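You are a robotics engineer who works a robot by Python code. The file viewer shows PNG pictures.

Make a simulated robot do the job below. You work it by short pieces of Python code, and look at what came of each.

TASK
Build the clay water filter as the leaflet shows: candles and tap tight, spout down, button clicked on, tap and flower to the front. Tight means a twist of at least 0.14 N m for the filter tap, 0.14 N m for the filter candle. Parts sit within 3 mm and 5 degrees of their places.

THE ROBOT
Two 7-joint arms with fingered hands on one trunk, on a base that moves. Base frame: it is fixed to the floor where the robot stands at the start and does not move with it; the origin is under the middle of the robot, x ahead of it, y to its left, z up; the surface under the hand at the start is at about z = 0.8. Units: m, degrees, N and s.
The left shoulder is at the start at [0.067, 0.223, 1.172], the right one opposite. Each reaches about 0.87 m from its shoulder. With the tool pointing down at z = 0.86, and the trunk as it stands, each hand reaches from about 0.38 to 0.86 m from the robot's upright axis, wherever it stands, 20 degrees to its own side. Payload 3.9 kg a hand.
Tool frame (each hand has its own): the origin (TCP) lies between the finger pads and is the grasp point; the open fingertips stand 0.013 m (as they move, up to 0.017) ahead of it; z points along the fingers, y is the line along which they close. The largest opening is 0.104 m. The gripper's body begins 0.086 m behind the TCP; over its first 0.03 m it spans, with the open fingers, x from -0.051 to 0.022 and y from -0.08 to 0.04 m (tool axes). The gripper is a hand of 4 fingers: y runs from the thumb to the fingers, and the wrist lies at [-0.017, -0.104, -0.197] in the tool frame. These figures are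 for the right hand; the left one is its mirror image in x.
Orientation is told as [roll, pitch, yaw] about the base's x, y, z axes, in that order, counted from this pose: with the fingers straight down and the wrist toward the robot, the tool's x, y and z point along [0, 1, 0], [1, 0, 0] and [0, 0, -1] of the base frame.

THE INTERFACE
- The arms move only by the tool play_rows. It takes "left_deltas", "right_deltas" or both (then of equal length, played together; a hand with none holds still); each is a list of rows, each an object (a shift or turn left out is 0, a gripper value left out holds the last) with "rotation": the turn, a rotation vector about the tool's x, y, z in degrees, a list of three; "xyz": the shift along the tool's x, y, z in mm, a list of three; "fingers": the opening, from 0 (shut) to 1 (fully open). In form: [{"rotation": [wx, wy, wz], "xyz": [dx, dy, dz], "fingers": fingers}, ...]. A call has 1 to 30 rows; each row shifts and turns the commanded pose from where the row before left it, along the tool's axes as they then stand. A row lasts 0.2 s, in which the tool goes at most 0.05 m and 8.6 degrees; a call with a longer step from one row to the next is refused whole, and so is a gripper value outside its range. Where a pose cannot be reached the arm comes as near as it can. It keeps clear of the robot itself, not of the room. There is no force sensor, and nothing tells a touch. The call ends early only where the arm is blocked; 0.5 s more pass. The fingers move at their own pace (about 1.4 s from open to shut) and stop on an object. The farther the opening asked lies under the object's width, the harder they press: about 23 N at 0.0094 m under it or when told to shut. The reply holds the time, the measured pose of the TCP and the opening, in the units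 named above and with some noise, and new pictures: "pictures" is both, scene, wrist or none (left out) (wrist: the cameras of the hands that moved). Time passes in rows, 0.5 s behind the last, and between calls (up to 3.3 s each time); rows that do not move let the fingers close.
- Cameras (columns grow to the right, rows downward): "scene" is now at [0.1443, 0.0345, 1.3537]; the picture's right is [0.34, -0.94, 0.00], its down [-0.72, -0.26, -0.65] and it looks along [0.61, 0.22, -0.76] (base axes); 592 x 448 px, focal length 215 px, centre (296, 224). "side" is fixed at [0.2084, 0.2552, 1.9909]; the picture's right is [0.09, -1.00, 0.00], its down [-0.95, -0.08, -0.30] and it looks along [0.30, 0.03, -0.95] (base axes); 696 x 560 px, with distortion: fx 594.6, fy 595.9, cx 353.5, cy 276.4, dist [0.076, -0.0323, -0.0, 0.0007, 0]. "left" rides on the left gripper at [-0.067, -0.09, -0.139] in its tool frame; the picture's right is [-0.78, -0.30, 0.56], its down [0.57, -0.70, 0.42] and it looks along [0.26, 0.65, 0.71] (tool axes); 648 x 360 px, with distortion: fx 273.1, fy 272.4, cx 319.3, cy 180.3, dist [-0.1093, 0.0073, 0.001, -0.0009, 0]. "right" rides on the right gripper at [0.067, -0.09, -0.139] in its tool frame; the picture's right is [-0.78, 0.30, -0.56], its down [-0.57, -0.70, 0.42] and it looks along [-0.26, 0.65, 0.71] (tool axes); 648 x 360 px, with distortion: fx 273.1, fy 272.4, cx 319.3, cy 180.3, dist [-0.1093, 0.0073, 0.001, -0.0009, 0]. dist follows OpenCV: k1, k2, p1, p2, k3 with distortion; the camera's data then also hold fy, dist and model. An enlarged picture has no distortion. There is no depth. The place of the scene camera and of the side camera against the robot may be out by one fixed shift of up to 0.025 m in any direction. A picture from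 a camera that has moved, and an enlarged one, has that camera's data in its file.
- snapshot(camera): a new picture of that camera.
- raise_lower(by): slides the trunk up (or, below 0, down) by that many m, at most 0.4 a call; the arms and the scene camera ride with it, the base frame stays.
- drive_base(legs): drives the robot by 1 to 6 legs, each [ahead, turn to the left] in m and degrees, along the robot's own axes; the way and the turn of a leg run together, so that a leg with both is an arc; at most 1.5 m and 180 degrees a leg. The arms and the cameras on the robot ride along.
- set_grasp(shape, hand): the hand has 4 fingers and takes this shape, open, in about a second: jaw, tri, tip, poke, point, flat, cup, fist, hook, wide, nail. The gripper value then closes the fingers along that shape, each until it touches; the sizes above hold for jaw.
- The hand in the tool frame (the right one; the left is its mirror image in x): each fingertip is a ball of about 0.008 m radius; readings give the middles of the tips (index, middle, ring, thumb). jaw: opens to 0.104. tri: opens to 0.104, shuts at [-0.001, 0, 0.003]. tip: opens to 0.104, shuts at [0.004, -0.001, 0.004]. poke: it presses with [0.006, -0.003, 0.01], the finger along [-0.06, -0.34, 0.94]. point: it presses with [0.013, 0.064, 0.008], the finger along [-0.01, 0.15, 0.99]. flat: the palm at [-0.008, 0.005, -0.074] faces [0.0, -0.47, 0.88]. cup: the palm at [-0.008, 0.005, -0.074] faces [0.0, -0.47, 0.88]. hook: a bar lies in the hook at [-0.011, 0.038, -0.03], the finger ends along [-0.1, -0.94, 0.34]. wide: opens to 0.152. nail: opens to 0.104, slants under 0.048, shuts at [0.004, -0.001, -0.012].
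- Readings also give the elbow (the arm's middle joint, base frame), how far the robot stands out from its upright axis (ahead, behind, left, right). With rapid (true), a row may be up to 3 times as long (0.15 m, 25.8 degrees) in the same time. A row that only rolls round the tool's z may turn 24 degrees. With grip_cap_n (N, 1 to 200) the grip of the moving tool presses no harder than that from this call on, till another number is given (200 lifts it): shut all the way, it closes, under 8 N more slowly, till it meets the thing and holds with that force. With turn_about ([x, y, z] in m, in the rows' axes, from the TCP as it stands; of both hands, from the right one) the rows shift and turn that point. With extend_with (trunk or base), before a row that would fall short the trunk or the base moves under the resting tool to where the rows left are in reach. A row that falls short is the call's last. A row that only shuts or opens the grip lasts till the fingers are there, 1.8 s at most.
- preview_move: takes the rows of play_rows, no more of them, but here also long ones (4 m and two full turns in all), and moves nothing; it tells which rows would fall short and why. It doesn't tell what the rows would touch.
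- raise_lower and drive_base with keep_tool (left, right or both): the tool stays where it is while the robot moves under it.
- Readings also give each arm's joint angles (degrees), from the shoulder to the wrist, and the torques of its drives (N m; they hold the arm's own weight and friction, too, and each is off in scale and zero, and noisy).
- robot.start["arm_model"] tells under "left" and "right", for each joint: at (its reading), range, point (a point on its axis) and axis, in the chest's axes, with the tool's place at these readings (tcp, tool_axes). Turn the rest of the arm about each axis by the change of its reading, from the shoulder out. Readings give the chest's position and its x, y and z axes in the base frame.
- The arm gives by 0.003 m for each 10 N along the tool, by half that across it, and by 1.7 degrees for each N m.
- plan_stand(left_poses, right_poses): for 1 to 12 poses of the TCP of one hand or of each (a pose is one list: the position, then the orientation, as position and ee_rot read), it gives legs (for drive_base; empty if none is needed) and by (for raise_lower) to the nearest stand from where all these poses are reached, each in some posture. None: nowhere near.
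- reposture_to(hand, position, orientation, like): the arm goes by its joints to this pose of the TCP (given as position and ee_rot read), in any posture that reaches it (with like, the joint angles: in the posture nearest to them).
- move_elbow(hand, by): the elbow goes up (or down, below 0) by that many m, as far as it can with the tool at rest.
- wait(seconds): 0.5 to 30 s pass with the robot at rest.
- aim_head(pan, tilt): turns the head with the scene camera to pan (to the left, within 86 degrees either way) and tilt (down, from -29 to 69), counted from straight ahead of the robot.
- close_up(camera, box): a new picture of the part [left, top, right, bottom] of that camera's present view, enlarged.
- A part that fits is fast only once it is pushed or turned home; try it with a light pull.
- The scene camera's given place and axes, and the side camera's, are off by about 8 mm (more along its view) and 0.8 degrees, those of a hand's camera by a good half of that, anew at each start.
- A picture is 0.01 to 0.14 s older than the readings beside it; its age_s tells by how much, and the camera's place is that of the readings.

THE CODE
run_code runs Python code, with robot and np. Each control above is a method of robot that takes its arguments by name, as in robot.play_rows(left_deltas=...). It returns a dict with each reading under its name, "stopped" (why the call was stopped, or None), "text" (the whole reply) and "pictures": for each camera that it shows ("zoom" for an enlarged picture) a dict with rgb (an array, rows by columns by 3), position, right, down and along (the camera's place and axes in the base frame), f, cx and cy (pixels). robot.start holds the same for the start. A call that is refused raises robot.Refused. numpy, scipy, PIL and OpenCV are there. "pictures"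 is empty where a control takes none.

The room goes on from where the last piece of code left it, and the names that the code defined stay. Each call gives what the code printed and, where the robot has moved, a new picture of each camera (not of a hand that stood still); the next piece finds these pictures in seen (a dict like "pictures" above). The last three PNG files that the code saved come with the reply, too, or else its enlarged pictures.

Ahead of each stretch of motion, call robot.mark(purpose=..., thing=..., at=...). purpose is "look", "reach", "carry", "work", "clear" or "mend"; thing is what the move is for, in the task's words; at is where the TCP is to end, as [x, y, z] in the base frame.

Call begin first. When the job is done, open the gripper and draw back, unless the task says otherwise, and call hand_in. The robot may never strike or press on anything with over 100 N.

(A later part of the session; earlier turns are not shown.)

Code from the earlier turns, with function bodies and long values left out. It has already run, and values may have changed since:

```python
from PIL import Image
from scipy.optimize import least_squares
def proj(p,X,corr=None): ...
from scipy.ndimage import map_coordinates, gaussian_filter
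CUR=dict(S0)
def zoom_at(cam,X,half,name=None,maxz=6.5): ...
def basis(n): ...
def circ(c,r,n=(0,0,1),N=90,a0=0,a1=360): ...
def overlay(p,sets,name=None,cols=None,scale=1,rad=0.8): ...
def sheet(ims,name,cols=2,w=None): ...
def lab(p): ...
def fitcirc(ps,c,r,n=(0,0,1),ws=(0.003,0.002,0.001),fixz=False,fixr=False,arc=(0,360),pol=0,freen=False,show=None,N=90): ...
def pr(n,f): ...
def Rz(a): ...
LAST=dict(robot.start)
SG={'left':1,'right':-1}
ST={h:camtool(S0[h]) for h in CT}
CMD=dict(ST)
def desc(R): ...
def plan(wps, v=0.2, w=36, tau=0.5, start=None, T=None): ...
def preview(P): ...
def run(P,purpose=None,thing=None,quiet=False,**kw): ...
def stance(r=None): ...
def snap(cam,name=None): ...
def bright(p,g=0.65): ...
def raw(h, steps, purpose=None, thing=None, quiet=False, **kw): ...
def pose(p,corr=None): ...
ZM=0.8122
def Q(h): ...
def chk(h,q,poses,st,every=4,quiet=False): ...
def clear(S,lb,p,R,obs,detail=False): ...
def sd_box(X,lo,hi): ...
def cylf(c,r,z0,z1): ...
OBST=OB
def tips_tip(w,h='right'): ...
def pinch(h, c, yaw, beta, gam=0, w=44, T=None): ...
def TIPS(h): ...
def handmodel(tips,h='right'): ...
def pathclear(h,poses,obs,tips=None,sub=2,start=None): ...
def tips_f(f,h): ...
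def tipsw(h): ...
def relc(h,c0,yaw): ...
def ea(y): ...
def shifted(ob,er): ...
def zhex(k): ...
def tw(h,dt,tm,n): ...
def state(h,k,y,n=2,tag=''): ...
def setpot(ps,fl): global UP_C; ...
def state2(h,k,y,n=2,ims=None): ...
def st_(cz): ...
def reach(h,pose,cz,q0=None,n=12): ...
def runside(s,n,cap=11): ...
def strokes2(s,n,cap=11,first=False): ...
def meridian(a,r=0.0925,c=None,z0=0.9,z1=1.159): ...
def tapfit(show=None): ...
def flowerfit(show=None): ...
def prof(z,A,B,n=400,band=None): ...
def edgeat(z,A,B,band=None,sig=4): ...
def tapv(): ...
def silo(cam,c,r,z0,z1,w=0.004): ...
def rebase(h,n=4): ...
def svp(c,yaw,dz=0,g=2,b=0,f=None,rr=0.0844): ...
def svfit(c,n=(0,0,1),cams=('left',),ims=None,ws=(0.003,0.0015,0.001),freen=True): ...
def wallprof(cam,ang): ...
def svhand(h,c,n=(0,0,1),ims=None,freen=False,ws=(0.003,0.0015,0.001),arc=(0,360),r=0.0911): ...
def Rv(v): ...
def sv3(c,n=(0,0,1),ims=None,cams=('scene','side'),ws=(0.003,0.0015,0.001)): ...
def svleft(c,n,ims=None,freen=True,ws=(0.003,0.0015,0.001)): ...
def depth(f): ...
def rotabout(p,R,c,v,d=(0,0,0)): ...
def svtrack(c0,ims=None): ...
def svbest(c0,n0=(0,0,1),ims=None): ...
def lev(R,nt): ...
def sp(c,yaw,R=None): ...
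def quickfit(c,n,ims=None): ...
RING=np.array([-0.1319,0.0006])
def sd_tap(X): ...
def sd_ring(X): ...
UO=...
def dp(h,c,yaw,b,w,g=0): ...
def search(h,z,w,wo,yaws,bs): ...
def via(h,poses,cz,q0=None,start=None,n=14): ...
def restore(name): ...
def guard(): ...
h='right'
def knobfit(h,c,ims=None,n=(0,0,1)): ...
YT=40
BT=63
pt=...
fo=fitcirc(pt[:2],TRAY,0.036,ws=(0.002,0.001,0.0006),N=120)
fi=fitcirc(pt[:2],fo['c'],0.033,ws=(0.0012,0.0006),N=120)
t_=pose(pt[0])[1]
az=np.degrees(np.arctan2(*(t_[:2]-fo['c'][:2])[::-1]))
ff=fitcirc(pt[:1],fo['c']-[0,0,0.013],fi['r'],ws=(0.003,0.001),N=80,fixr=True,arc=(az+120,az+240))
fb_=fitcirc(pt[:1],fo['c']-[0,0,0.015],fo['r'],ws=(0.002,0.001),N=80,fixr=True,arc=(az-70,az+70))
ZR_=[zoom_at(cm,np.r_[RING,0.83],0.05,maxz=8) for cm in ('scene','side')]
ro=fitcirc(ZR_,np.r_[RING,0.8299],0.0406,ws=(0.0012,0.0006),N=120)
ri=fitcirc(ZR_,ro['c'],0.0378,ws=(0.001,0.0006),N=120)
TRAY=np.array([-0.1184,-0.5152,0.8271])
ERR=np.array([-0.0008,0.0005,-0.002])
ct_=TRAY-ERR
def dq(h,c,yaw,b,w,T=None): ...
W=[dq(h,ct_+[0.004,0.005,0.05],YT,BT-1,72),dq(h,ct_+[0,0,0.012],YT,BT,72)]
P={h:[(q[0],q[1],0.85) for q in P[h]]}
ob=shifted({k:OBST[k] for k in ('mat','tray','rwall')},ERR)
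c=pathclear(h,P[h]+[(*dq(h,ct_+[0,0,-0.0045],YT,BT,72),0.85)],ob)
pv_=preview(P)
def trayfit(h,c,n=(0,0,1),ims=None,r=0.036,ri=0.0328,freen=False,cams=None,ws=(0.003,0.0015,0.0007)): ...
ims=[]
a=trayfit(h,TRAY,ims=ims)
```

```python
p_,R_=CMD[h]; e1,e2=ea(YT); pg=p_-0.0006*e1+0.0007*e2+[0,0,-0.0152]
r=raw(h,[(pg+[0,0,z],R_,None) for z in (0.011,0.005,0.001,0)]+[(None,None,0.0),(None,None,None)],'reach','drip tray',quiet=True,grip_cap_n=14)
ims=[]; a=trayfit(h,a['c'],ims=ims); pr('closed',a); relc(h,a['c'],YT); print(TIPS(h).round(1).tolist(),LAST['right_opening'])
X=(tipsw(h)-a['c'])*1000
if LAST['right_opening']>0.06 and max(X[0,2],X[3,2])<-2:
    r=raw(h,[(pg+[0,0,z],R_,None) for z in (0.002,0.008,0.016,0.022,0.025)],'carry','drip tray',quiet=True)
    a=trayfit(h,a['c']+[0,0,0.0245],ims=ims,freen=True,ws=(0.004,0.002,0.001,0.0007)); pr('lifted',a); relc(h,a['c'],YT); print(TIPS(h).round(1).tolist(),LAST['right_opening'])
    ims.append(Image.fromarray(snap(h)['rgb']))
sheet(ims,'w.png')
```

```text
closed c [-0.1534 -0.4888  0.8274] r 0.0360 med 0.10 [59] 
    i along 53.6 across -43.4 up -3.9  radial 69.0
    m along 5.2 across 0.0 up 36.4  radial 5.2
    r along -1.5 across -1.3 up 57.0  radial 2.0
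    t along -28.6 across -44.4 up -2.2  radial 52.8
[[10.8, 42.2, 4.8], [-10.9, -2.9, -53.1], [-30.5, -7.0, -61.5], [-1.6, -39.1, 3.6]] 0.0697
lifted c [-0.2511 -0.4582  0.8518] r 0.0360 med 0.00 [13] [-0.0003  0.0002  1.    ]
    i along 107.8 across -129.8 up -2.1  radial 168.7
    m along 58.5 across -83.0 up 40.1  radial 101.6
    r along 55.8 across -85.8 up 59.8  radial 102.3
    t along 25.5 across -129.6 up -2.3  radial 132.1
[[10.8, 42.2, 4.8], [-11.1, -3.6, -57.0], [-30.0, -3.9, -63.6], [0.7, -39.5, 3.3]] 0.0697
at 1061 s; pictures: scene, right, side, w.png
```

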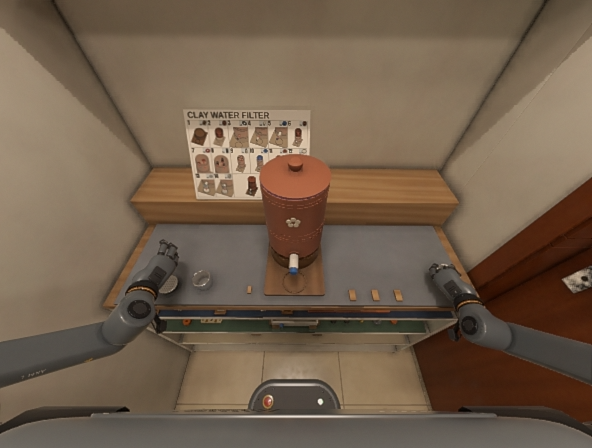

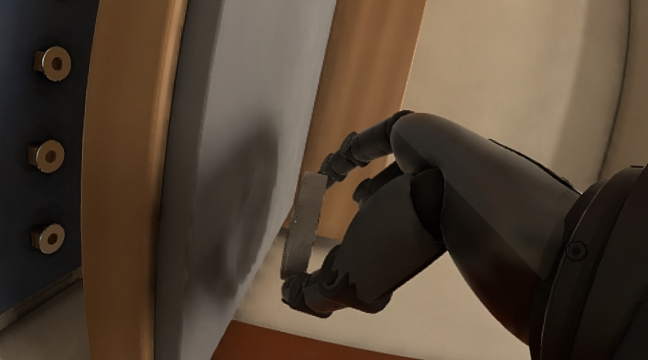

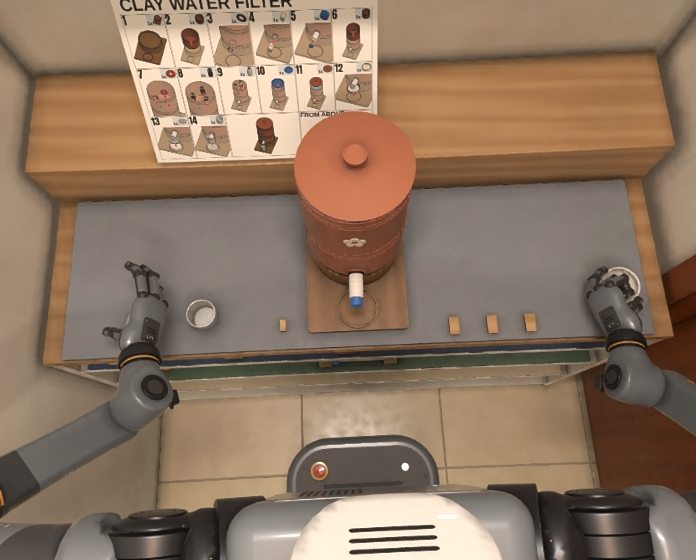

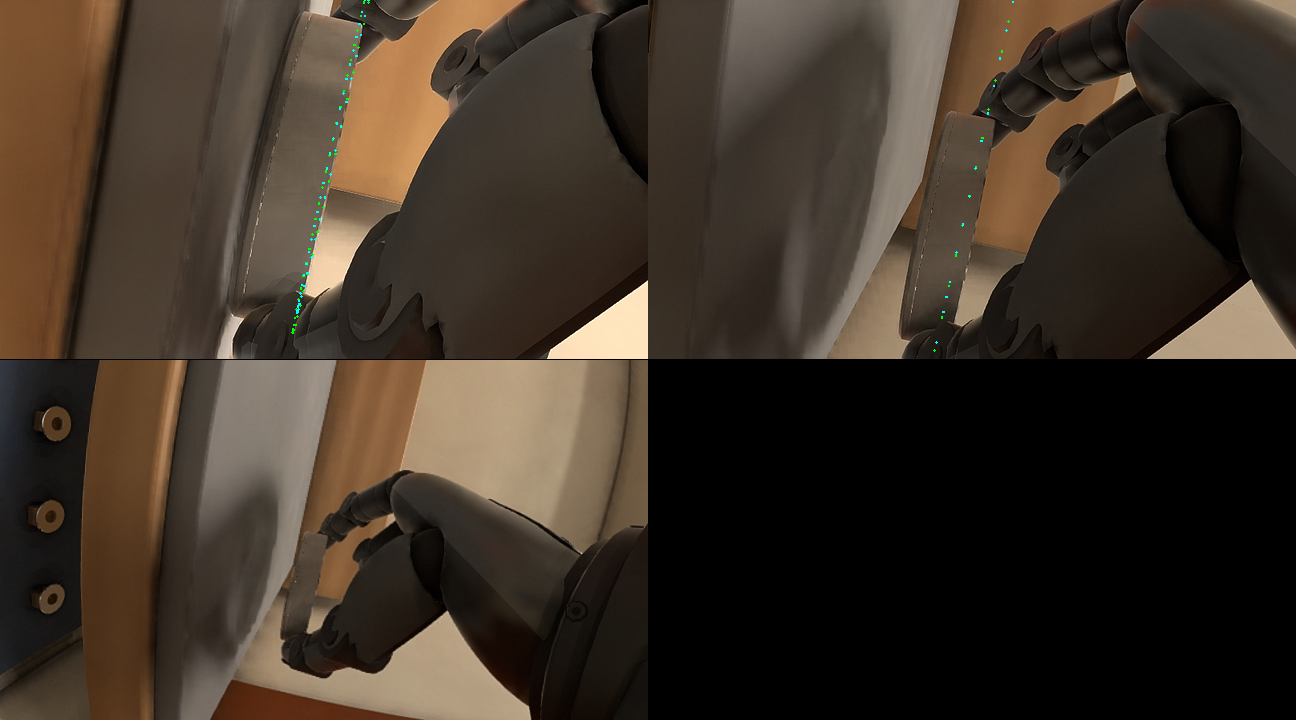

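```python
cT=(tipsw(h)[0]+tipsw(h)[3])/2+[0,0,0.003]; PT=[zoom_at(cm,cT,0.045,maxz=8) for cm in ('right','side','scene')]
sheet([overlay(p_,[circ(cT,0.036,N=60),circ(cT-[0,0,0.015],0.036,N=60)]) for p_ in PT],'w.png')
```

```text
at 1064 s; pictures: w.png
```

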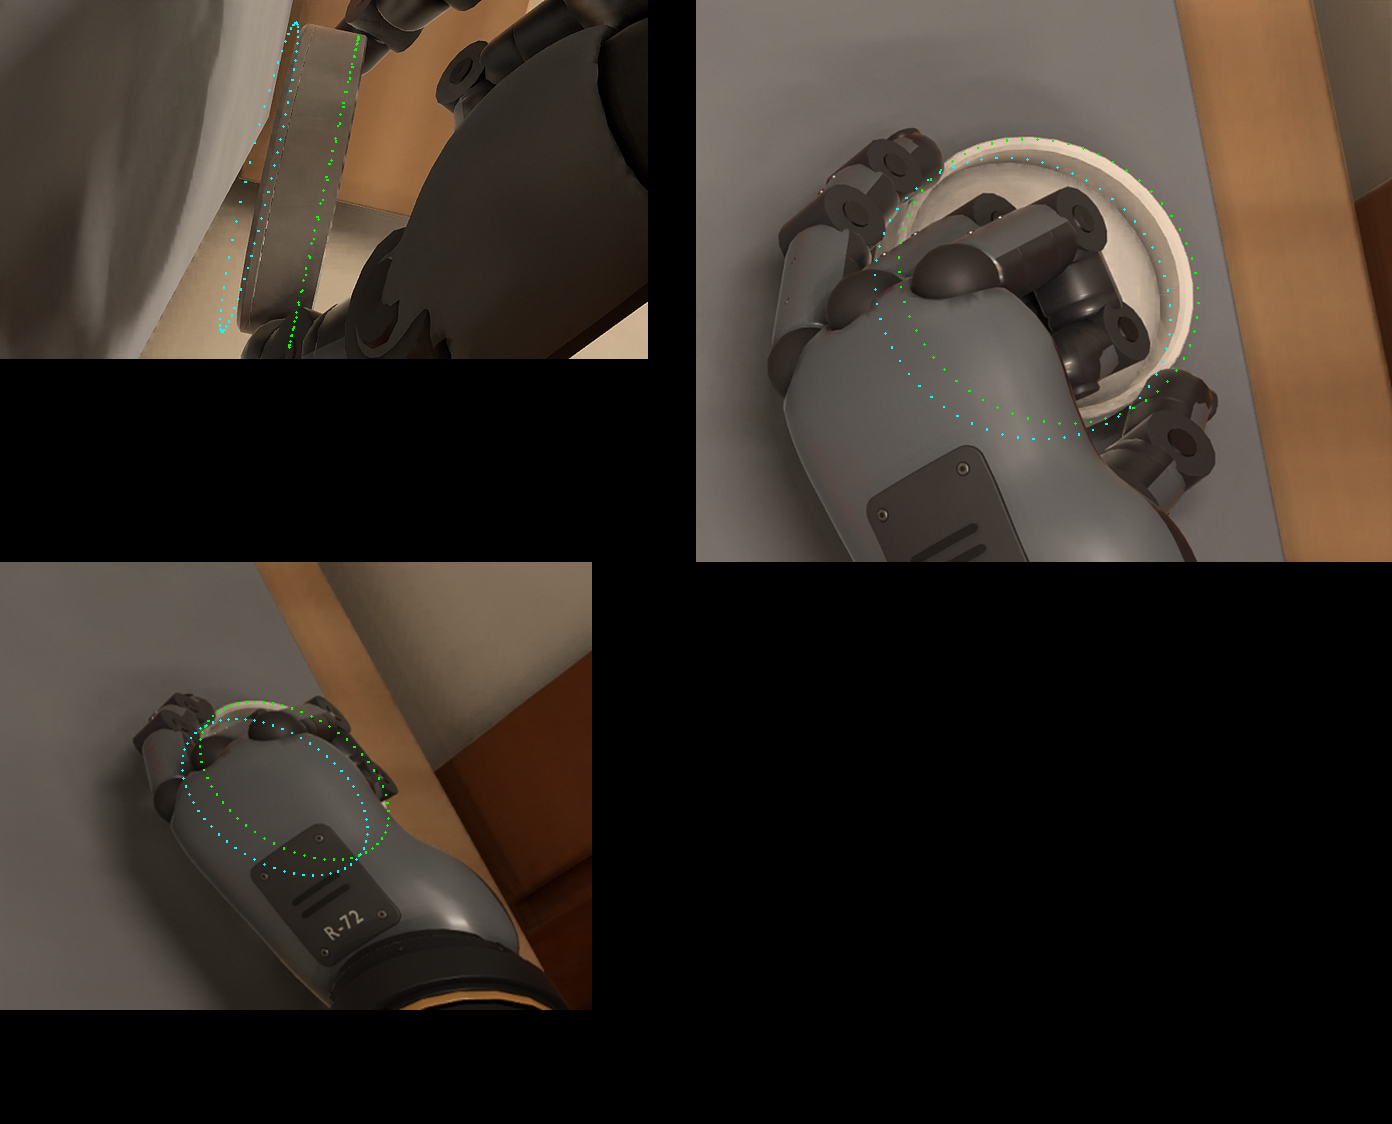

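```python
from scipy.spatial import ConvexHull
def solid(c,n,prof,N=72): 
    n=np.array(n,float); n/=np.linalg.norm(n); return np.vstack([circ(np.array(c)+n*z,r,n,N) for r,z in prof])
def hull2(p,X,sh=(0,0)):
    uv=proj(p,X)+np.array(sh); return uv[ConvexHull(uv).vertices]
def hulld(Hh,E):
    A=Hh; B=np.roll(Hh,-1,0); d=B-A; d/=np.linalg.norm(d,axis=1,keepdims=True)+1e-12; nn=np.c_[d[:,1],-d[:,0]]; return (E@nn.T-np.sum(A*nn,1)).max(1)
def hull_edges(p,Hh,wpx,N=160,thr=0.8):
    Pp=np.vstack([Hh,Hh[:1]]); s=np.r_[0,np.cumsum(np.linalg.norm(np.diff(Pp,axis=0),axis=1))]; t=np.linspace(0,s[-1],N,endpoint=False)
    at_=lambda t:np.c_[np.interp(t%s[-1],s,Pp[:,0]),np.interp(t%s[-1],s,Pp[:,1])]
    Qq=at_(t); tg=at_(t+2)-at_(t-2); tg/=np.linalg.norm(tg,axis=1,keepdims=True); nn=np.c_[tg[:,1],-tg[:,0]]; L=lab(p); H_,W_x=L.shape[:2]; ss=np.arange(-wpx,wpx+.01,.25); out=[]
    for q,d,g_ in zip(Qq,nn,tg):
        pts=q+ss[:,None]*d
        if pts.min()<4 or pts[:,0].max()>W_x-5 or pts[:,1].max()>H_-5: continue
        vv=sum(np.stack([map_coordinates(L[...,j],[pts[:,1]+o*g_[1],pts[:,0]+o*g_[0]],order=1) for j in range(3)],1) for o in (-2,0,2))/3
        m=gaussian_filter(np.linalg.norm(np.gradient(vv,axis=0)*4*[1,1.5,1.5],axis=1),2); i=m.argmax()
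        if 0<i<len(ss)-1 and m[i]>thr: out.append(pts[i])
    return np.array(out).reshape(-1,2)
def solidfit(ps_,c,n,prof,ws=(0.004,0.0025,0.0015,0.001),freen=True,camsd=0.001,ims=None,mask=None):
    c=np.array(c,float); n=np.array(n,float); n/=np.linalg.norm(n); K=[p['f']/((c-pose(p)[1])@pose(p)[0][:,2])/1000 for p in ps_]; sh=np.zeros((len(ps_),2))
    for w in ws:
        Es=[hull_edges(p,hull2(p,solid(c,n,prof),sh[i]*K[i]),max(2.5,w*1000*K[i])) for i,p in enumerate(ps_)]
        if mask is not None: Es=[E[mask(p,E)] if len(E) else E for p,E in zip(ps_,Es)]
        u,v_,_=basis(n)
        def un_(x):
            n1=n+(x[3]*u+x[4]*v_)/40 if freen else n; s_=sh.copy(); s_[1:]+=x[5:].reshape(-1,2); return c+x[:3]/1000,n1/np.linalg.norm(n1),s_
        def res(x):
            c1,n1,s_=un_(x); X=solid(c1,n1,prof)
            return np.concatenate([hulld(hull2(p,X,s_[i]*K[i]),E)/K[i] for i,(p,E) in enumerate(zip(ps_,Es)) if len(E)]+[np.repeat(s_[1:].ravel()*0.25/(camsd*1000),4),x[:5]*0.02])
        o=least_squares(res,np.zeros(5+2*(len(ps_)-1)),loss='cauchy',f_scale=0.25,diff_step=None,x_scale=1.0,max_nfev=40); c,n,sh=un_(o.x)
    X=solid(c,n,prof); D=[np.abs(hulld(hull2(p,X,sh[i]*K[i]),E)/K[i]) if len(E) else np.zeros(0) for i,(p,E) in enumerate(zip(ps_,Es))]
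    if ims is not None: ims+=[overlay(p,[proj(p,solid(c,n,prof,36))+sh[i]*K[i],E[d<0.3]]) for i,(p,E,d) in enumerate(zip(ps_,Es,D))]
    return dict(c=c,n=n,sh=sh.round(2),inl=[int((d<0.3).sum()) for d in D])
TPROF=[(0.0357,0),(0.036,-0.0005),(0.036,-0.0135),(0.0345,-0.015)]
best=None
for dz,nt in ((0.003,0),(0.002,0.06),(0.002,-0.06),(0.0,0.1),(0,-0.1)):
    a=solidfit(PT[:2],cT+[0,0,dz],np.array([0,0,1.])+nt*ea(YT)[1],TPROF); print(a)
    if best is None or sum(a['inl'])>sum(best['inl']): best=a
ims=[]; a=solidfit(PT[:2],best['c'],best['n'],TPROF,ws=(0.0015,0.001),ims=ims); print(a); relc(h,a['c'],YT); sheet(ims,'w.png')
```

```text
{'c': array([-0.1156, -0.5141,  0.8546]), 'n': array([0.0193, 0.0086, 0.9998]), 'sh': array([[ 0.  ,  0.  ],
       [-1.31,  0.54]]), 'inl': [125, 80]}
{'c': array([-0.1162, -0.5139,  0.8549]), 'n': array([-0.0414,  0.0257,  0.9988]), 'sh': array([[ 0.  ,  0.  ],
       [-1.68,  0.9 ]]), 'inl': [94, 76]}
{'c': array([-0.1156, -0.5141,  0.8546]), 'n': array([0.0193, 0.0086, 0.9998]), 'sh': array([[ 0.  ,  0.  ],
       [-1.31,  0.52]]), 'inl': [126, 80]}
{'c': array([-0.1163, -0.5139,  0.8548]), 'n': array([-0.0447,  0.0261,  0.9987]), 'sh': array([[ 0.  ,  0.  ],
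       [-1.65,  0.83]]), 'inl': [92, 77]}
{'c': array([-0.1156, -0.5141,  0.8546]), 'n': array([0.0192, 0.0087, 0.9998]), 'sh': array([[ 0.  ,  0.  ],
       [-1.31,  0.55]]), 'inl': [126, 80]}
{'c': array([-0.1156, -0.5141,  0.8546]), 'n': array([0.0194, 0.0086, 0.9998]), 'sh': array([[ 0.  ,  0.  ],
       [-1.3 ,  0.53]]), 'inl': [127, 81]}
    i along 40.0 across 0.1 up -4.9  radial 40.0
    m along -9.3 across 46.9 up 37.3  radial 47.8
    r along -12.1 across 44.1 up 57.0  radial 45.8
    t along -42.4 across 0.3 up -5.1  radial 42.4
at 1064 s; pictures: w.png
```

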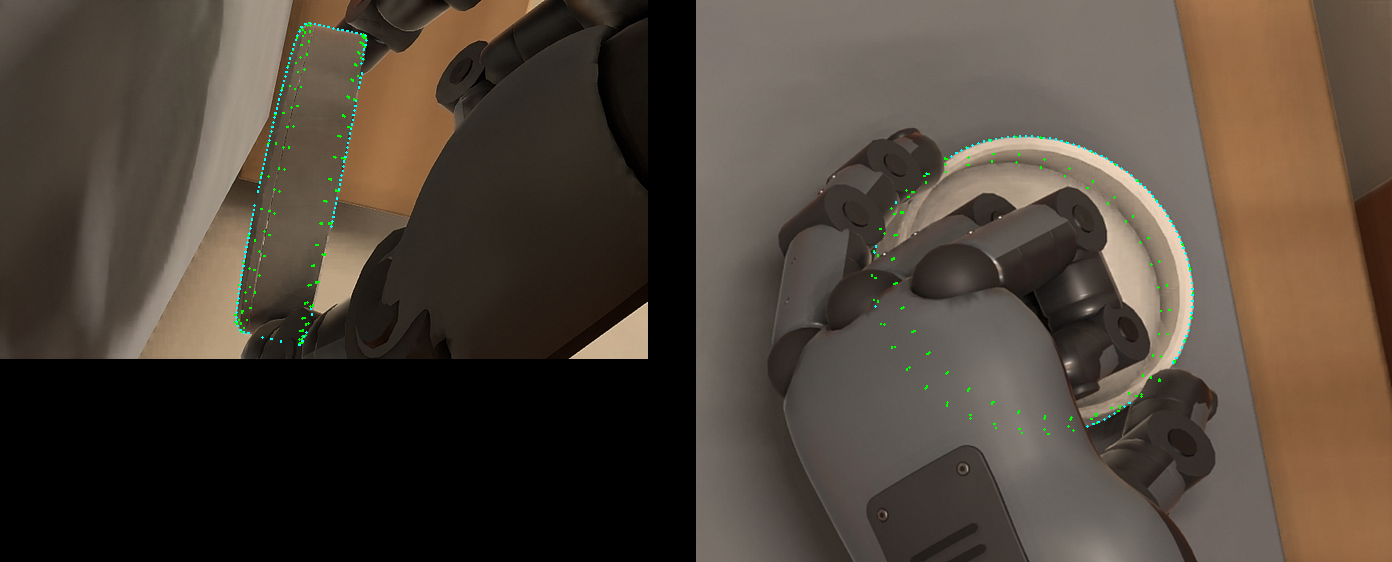

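```python
pS,RS=ST[h]; HC=RS.T@(a['c']-pS); HN=RS.T@a['n']; RL0=lev(CMD[h][1],HN); c_=CMD[h][0]+CMD[h][1]@HC
RING=np.array([-0.1319,0.0009]); UO['plate']=lambda X:sd_box(X,(-0.18,-0.1,ZM),(0.1,0.1,0.8255)); DY=30
W=[sp(c_+[-0.004,0.03,0.015],1),sp([-0.135,-0.33,0.880],9),sp([-0.150,-0.14,0.868],22),sp([-0.148,-0.04,0.853],28),sp(np.r_[RING,0.8505]+[0,-0.0005,0.001],DY)]
P=plan({h:W},v=[0.1,0.19,0.19,0.15,0.06],w=30,tau=0.6); pv_=preview(P); print(len(P[h]),pv_); chk(h,Q(h),P[h],stance(),every=5)
Th=TIPS(h); S_,lb_=handmodel(Th,h); body=solid(np.zeros(3),(0,0,1),TPROF,36)
for k,f_ in UO.items():
    ch=min((clear(S_,lb_,q[0],q[1],{k:f_},True)+(i,) for i,q in enumerate(P[h])),key=lambda x:x[0]); cb=min((round(f_(q[0]+q[1]@HC+body).min()*1000,1),i) for i,q in enumerate(P[h])); print(k,'hand',ch,'tray',cb)
guard(); sheet([Image.fromarray(CUR['scene']['rgb'])],'w.png')
```

```text
21 every row is in reach
   r 0 [  3.  78. -63.  83. -76. -45. 100.] e 0.0000 elbow [-0.49 -0.5   1.24]
   r 5 [  1.  76. -63. 100. -71. -51.  81.] e 0.0000 elbow [-0.5  -0.5   1.22]
   r 10 [  4.  58. -70. 105. -72. -52.  59.] e 0.0000 elbow [-0.49 -0.46  1.14]
   r 15 [  9.  38. -75.  95. -72. -50.  47.] e 0.0000 elbow [-0.46 -0.38  1.08]
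   r 20 [ 12.  31. -75.  90. -71. -48.  45.] e 0.0000 elbow [-0.45 -0.35  1.06]
right worst err 0.0000 margin 38.65
tap hand (np.float64(-0.1), 'tap', 'r1', 17) tray (np.float64(42.3), 15)
ring hand (np.float64(7.5), 'ring', 'ttip', 20) tray (np.float64(6.6), 19)
pot hand (np.float64(45.6), 'pot', 'itip', 19) tray (np.float64(36.2), 20)
stand hand (np.float64(30.5), 'stand', 'itip', 20) tray (np.float64(9.6), 20)
plate hand (np.float64(11.9), 'plate', 'ttip', 19) tray (np.float64(11.0), 20)
mat hand (np.float64(25.2), 'mat', 'ttip', 19) tray (np.float64(24.3), 20)
at 1067 s; pictures: scene, side, w.png
```

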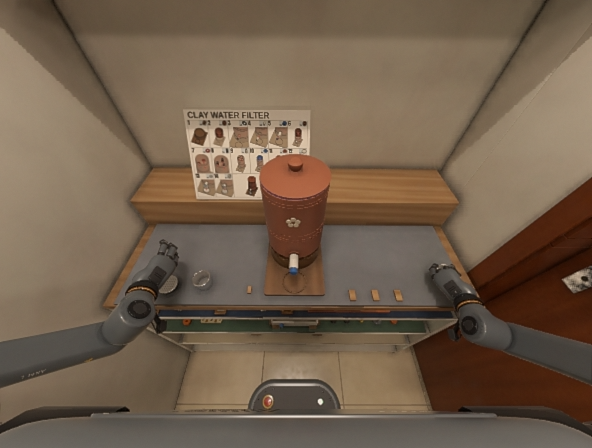

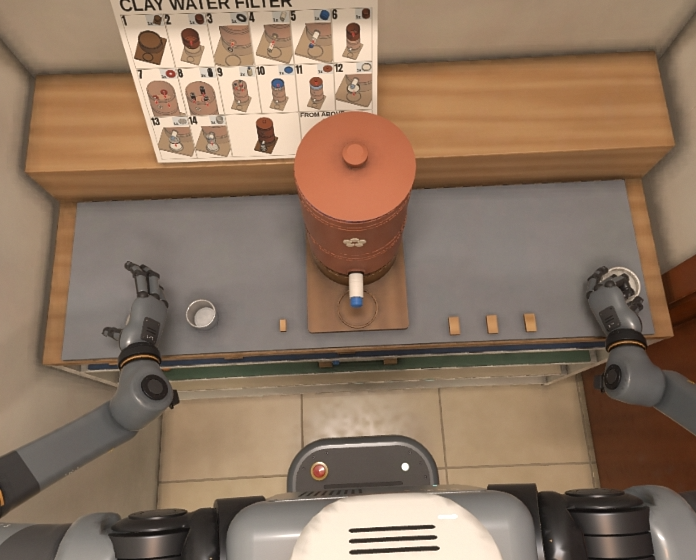

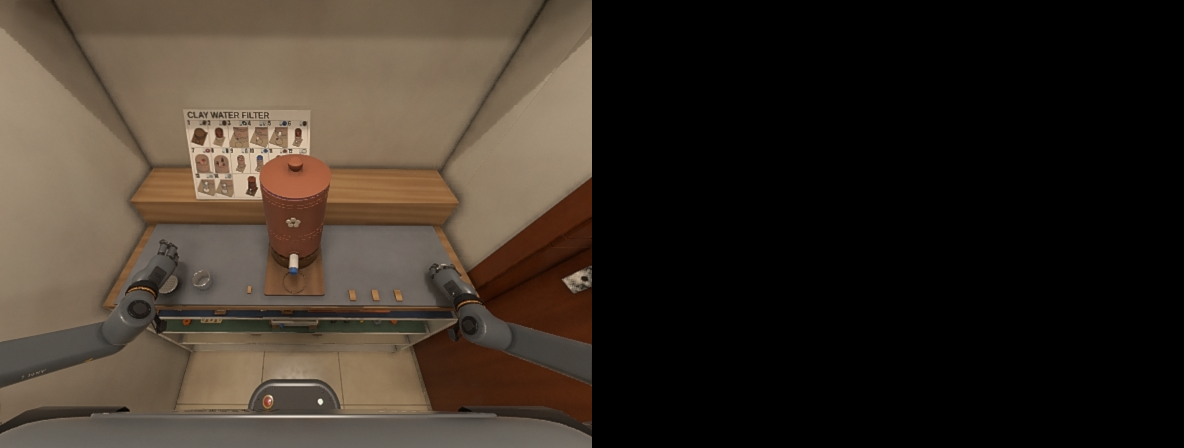

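```python
for dy in (10,20,30,40,50):
    print(dy,[(z,)+tuple(map(str,clear(S_,lb_,*sp(np.r_[RING,z],dy),{'tap':sd_tap},True)[::2])) for z in (0.851,0.848,0.841)])
W=[sp(c_+[-0.004,0.03,0.015],1),sp([-0.14,-0.33,0.878],9),sp([-0.168,-0.15,0.862],22),sp([-0.170,-0.04,0.851],29),sp([-0.156,-0.004,0.8495],DY),sp(np.r_[RING,0.8495],DY)]
P=plan({h:W},v=[0.1,0.19,0.19,0.16,0.1,0.05],w=30,tau=0.5); pv_=preview(P); print(len(P[h]),pv_); chk(h,Q(h),P[h],stance(),quiet=True)
def pc(h,Pp,Th,body,obs):
    S_,lb_=handmodel(Th,h); out=[]
    for k,f_ in obs.items():
        ch=min((clear(S_,lb_,q[0],q[1],{k:f_},True)+(i,) for i,q in enumerate(Pp)),key=lambda x:x[0]); cb=min((round(f_(q[0]+q[1]@HC+body).min()*1000,1),i) for i,q in enumerate(Pp)); print(' ',k,'hand',float(ch[0]),ch[2],ch[3],'| part',float(cb[0]),cb[1]); out+=[ch[0],cb[0]]
    return min(out)
pc(h,P[h],Th,body,UO); sheet([Image.fromarray(CUR['scene']['rgb'])],'w.png')
```

```text
10 [(0.851, '1.0', 'rPIP'), (0.848, '1.0', 'rPIP'), (0.841, '1.7', 'rPIP')]
20 [(0.851, '1.8', 'rPIP'), (0.848, '1.8', 'rPIP'), (0.841, '2.3', 'rPIP')]
30 [(0.851, '2.5', 'rPIP'), (0.848, '2.5', 'rPIP'), (0.841, '2.9', 'rPIP')]
40 [(0.851, '2.6', 'r1'), (0.848, '3.2', 'rPIP'), (0.841, '3.5', 'rPIP')]
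50 [(0.851, '1.4', 'r1'), (0.848, '3.8', 'rPIP'), (0.841, '4.1', 'rPIP')]
21 every row is in reach
right worst err 0.0000 margin 38.59
  tap hand 2.5 rPIP 20 | part 45.6 15
  ring hand 5.5 ttip 20 | part 4.5 18
  pot hand 47.2 rPIP 20 | part 38.2 20
  stand hand 30.7 itip 20 | part 9.6 20
  plate hand 9.9 ttip 17 | part 9.0 18
  mat hand 23.2 ttip 17 | part 22.3 18
at 1069 s; pictures: scene, side, w.png
```

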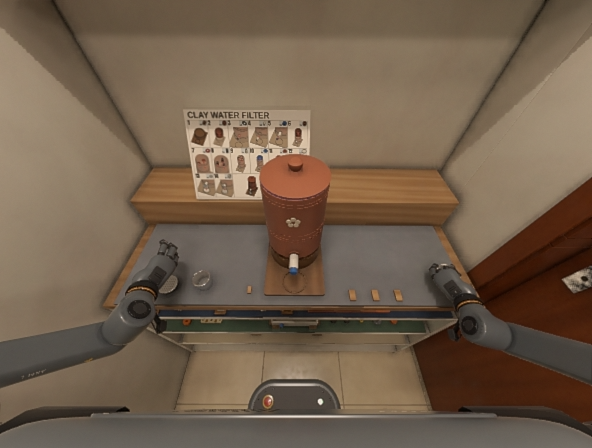

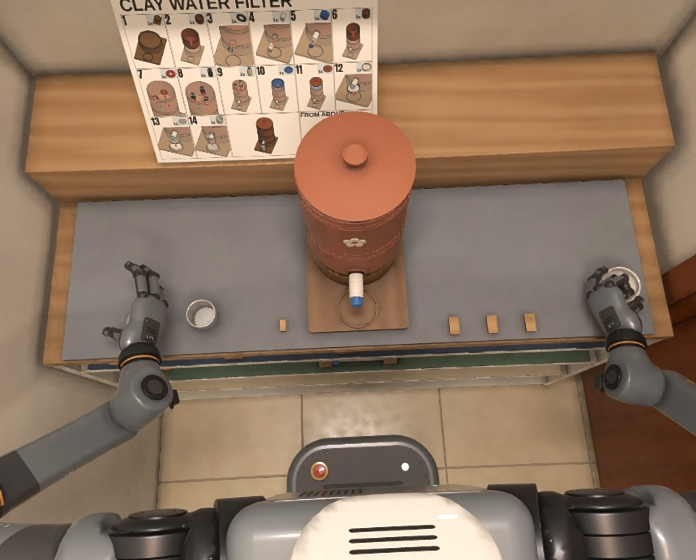

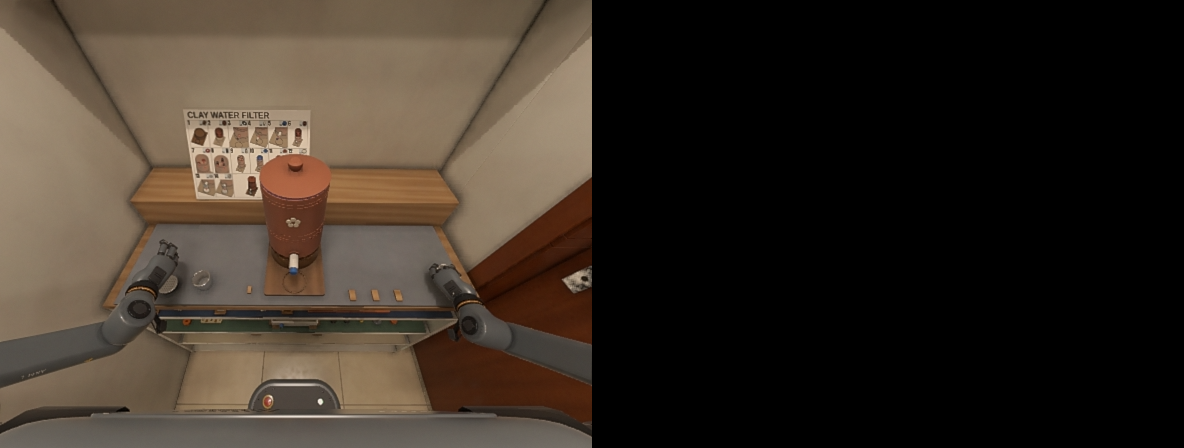

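```python
def spt(c,dyaw,tilt,y0):
    R_=Rv(-SG[h]*-1*tilt*ea(y0+dyaw)[0]*-1)@Rz(dyaw)@RL0 if False else Rv(SG[h]*tilt*ea(y0+dyaw)[0])@Rz(dyaw)@RL0
    return np.array(c)-R_@HC,R_
print(desc(spt(np.r_[RING,0.85],38,0,YT)[1]),desc(spt(np.r_[RING,0.85],38,3,YT)[1]))
DY=38; TI=3
W=[spt(c_+[-0.004,0.03,0.015],1,0,YT),spt([-0.14,-0.33,0.878],11,0.5,YT),spt([-0.168,-0.15,0.863],27,1.5,YT),spt([-0.170,-0.04,0.853],36,TI,YT),spt([-0.158,-0.004,0.8515],DY,TI,YT),spt(np.r_[RING-[0.003,0],0.851],DY,TI,YT)]
P=plan({h:W},v=[0.1,0.19,0.19,0.16,0.1,0.05],w=30,tau=0.5); pv_=preview(P); print(len(P[h]),pv_); chk(h,Q(h),P[h],stance(),every=10)
pc(h,P[h],Th,body,UO)
for T_ in (Th,tips_f(0.85,h),np.array([[11.4,50.7,4.6],[-11.3,-4.4,-45.1],[-29.9,-6.3,-53.5],[0.2,-53.2,3.4]])):
    S2,l2=handmodel(T_,h); print([clear(S2,l2,*spt(np.r_[RING,z],DY,TI,YT),{'tap':sd_tap},True) for z in (0.851,0.842)])
X=ST[h][0]+S_[np.isin(lb_,['rPIP','r1','mPIP'])][:,:3]@ST[h][1].T
sheet([overlay(zoom_at(cm,X.mean(0),0.05),[X]) for cm in ('side','scene')],'w.png')
```

```text
z [ 0.877 -0.158 -0.454] y [0.246 0.959 0.14 ] z [ 0.899 -0.163 -0.407] y [0.239 0.961 0.142]
21 every row is in reach
   r 0 [  3.  78. -63.  83. -76. -45. 100.] e 0.0000 elbow [-0.49 -0.5   1.24]
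   r 10 [  3.  60. -71. 104. -80. -50.  64.] e 0.0000 elbow [-0.49 -0.46  1.15]
   r 20 [ 13.  35. -75.  90. -80. -41.  51.] e 0.0000 elbow [-0.44 -0.37  1.07]
right worst err 0.0000 margin 39.35
  tap hand 5.2 rPIP 20 | part 43.8 15
  ring hand 7.0 ttip 20 | part 6.0 19
  pot hand 51.8 itip 20 | part 37.4 20
  stand hand 38.9 itip 20 | part 12.6 20
  plate hand 11.4 ttip 19 | part 10.5 19
  mat hand 24.7 ttip 19 | part 23.8 19
[(np.float64(4.9), 'tap', 'rPIP'), (np.float64(5.8), 'tap', 'rPIP')]
[(np.float64(5.9), 'tap', 'rPIP'), (np.float64(6.0), 'tap', 'rPIP')]
[(np.float64(6.7), 'tap', 'rPIP'), (np.float64(6.8), 'tap', 'rPIP')]
at 1073 s; pictures: scene, side, w.png
```

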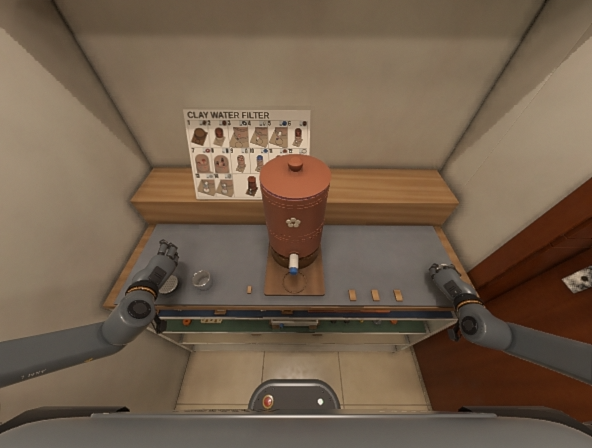

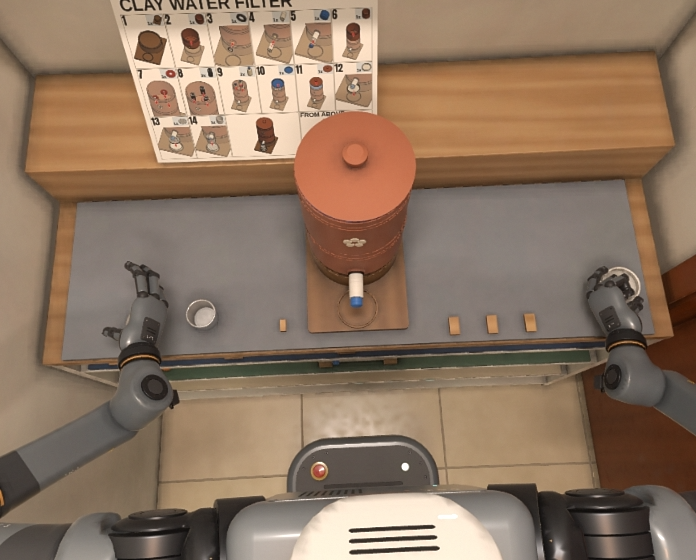

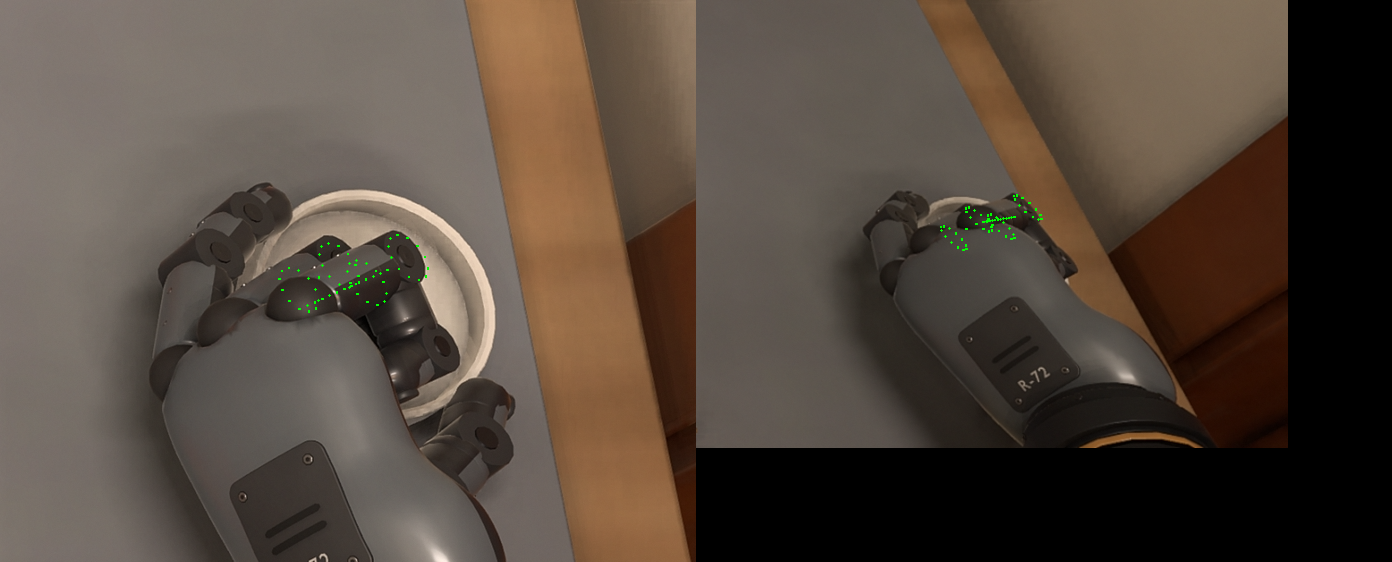

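```python
run(P,'carry','drip tray'); print(TIPS(h).round(1).tolist()); pS,RS=ST[h]; c_=pS+RS@HC; n_=RS@HN
PT=[zoom_at(cm,c_-[0,0,0.01],0.05,maxz=8) for cm in ('right','side','scene','left')]; ims=[]
a=solidfit(PT[:2],c_,n_,TPROF,ws=(0.003,0.0015,0.001),ims=ims); print(c_,n_,a)
RT=np.r_[RING,0.8292]
ims=[overlay(p_,[solid(a['c'],a['n'],TPROF[::3],48),circ(RT,0.0406,N=60)]) for p_ in PT]; sheet(ims,'w.png')
```

```text
t 1078.2 stopped None chest z 1.3163
   right joints allow a turn about the tool's z of [110.0, -200.0]
  right [-0.1358 -0.0007  0.8521] z [ 0.899 -0.168 -0.404] y [0.243 0.959 0.143] open 0.0697 | err mm [ 1.1  1.4 -0.6] deg [ 0.01 -0.18 -0.31]
     q [13.0, 35.5, -75.6, 90.3, -79.6, -41.9, 51.3] elbow [-0.439 -0.362  1.074] tau [7.85, -0.09, 4.0, 7.75, -0.5, -0.74, 0.05]
[[10.8, 42.2, 4.8], [-11.1, -3.6, -57.0], [-30.0, -3.9, -63.6], [0.2, -39.9, 2.7]]
[-0.1338  0.0023  0.8504] [-0.0542  0.011   0.9985] {'c': array([-0.134 ,  0.0022,  0.8498]), 'n': array([-0.0512,  0.0003,  0.9987]), 'sh': array([[ 0.  ,  0.  ],
       [ 0.78, -1.64]]), 'inl': [115, 78]}
at 1082 s; pictures: scene, right, side, w.png
```

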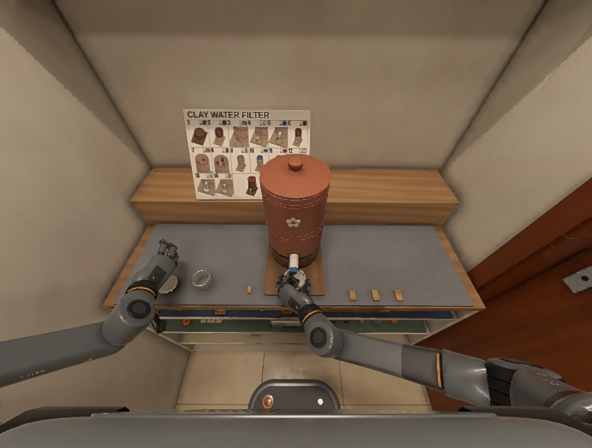

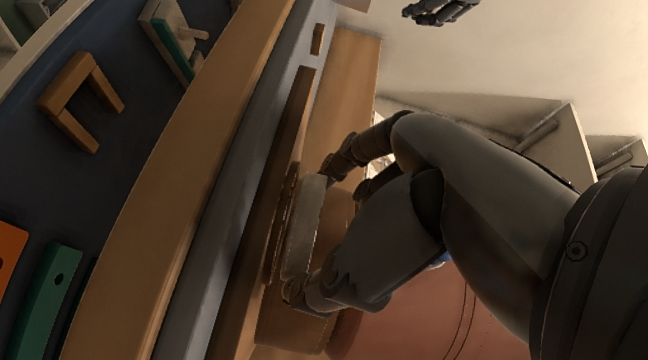

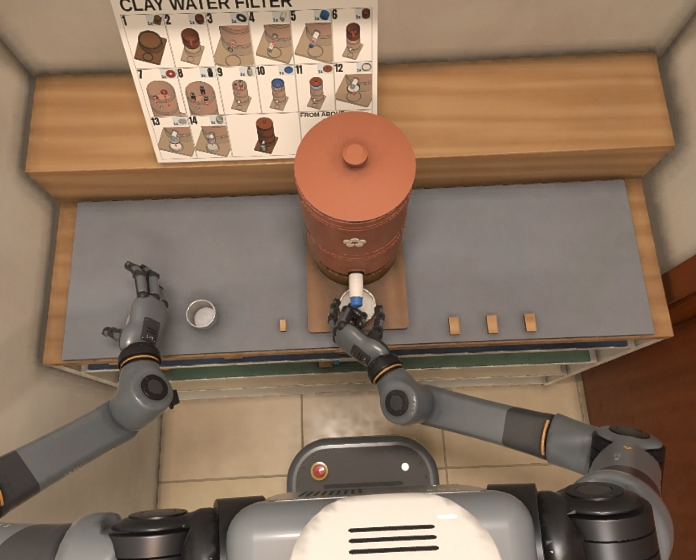

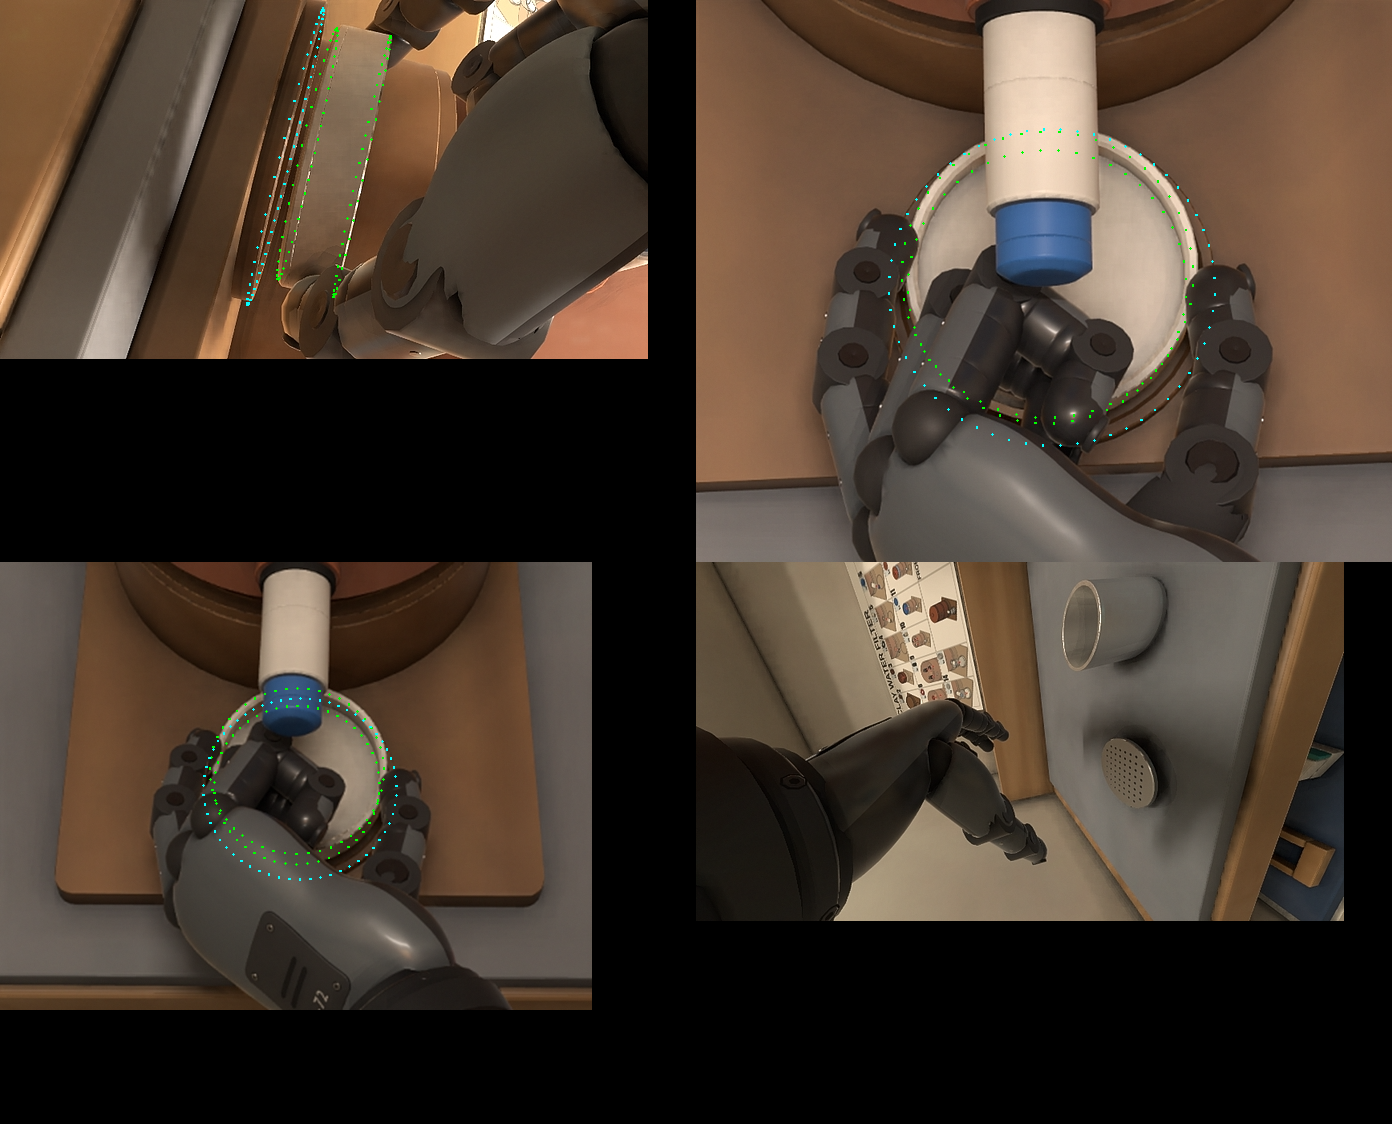

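```python
for p_ in PT[1:3]:
    b=fitcirc([p_],a['c']+[0.0015,-0.0008,0.0008],0.0359,n=a['n'],ws=(0.002,0.001),fixr=True,fixz=True,N=150,arc=(-110,80)); pr(p_['cam'],b)
for p_ in ZR_: pr('ring '+p_['cam'],fitcirc([p_],RT,0.0406,ws=(0.0012,0.0006),fixr=True,fixz=True,N=150))
T0=np.array(LAST['right_joint torques']); p_,R_=CMD[h]; p1=p_+[-0.0002,-0.0003,0]
r=raw(h,[(p1+[0,0,-z],R_,None) for z in (0.002,0.005,0.0075,0.0092)],'carry','drip tray',quiet=True)
print(TIPS(h).round(1).tolist(),(ST[h][0]-CMD[h][0])*1000,tw(h,np.array(LAST['right_joint torques'])-T0,np.zeros(3),1)); pS,RS=ST[h]
PT=[zoom_at(cm,RT+[0,0,0.005],0.05,maxz=8) for cm in ('right','side')]; a=solidfit(PT,pS+RS@HC,RS@HN,TPROF[:3],ws=(0.002,0.001)); print(a)
sheet([Image.fromarray(bright(x)['rgb']) if False else Image.fromarray(x['rgb']) for x in PT],'w.png')
```

```text
side c [-0.1327  0.0013  0.8506] r 0.0359 med 0.06 [104] [-0.0512  0.0003  0.9987]
scene c [-0.1328  0.0012  0.8506] r 0.0359 med 0.10 [99] [-0.0512  0.0003  0.9987]
ring scene c [-0.132   0.0009  0.8292] r 0.0406 med 0.10 [140] 
ring side c [-0.1319  0.0011  0.8292] r 0.0406 med 0.07 [134] 
[[10.8, 42.2, 4.8], [-11.1, -3.6, -57.0], [-30.0, -3.9, -63.6], [0.2, -39.9, 2.7]] [1.9037 0.099  1.3264] ([-0.3, 1.0, 0.2], -0.209, 0.231)
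{'c': array([-0.1308,  0.002 ,  0.8425]), 'n': array([-0.0319,  0.0009,  0.9995]), 'sh': array([[0.  , 0.  ],
       [1.27, 2.39]]), 'inl': [104, 65]}
at 1087 s; pictures: scene, right, side, w.png
```

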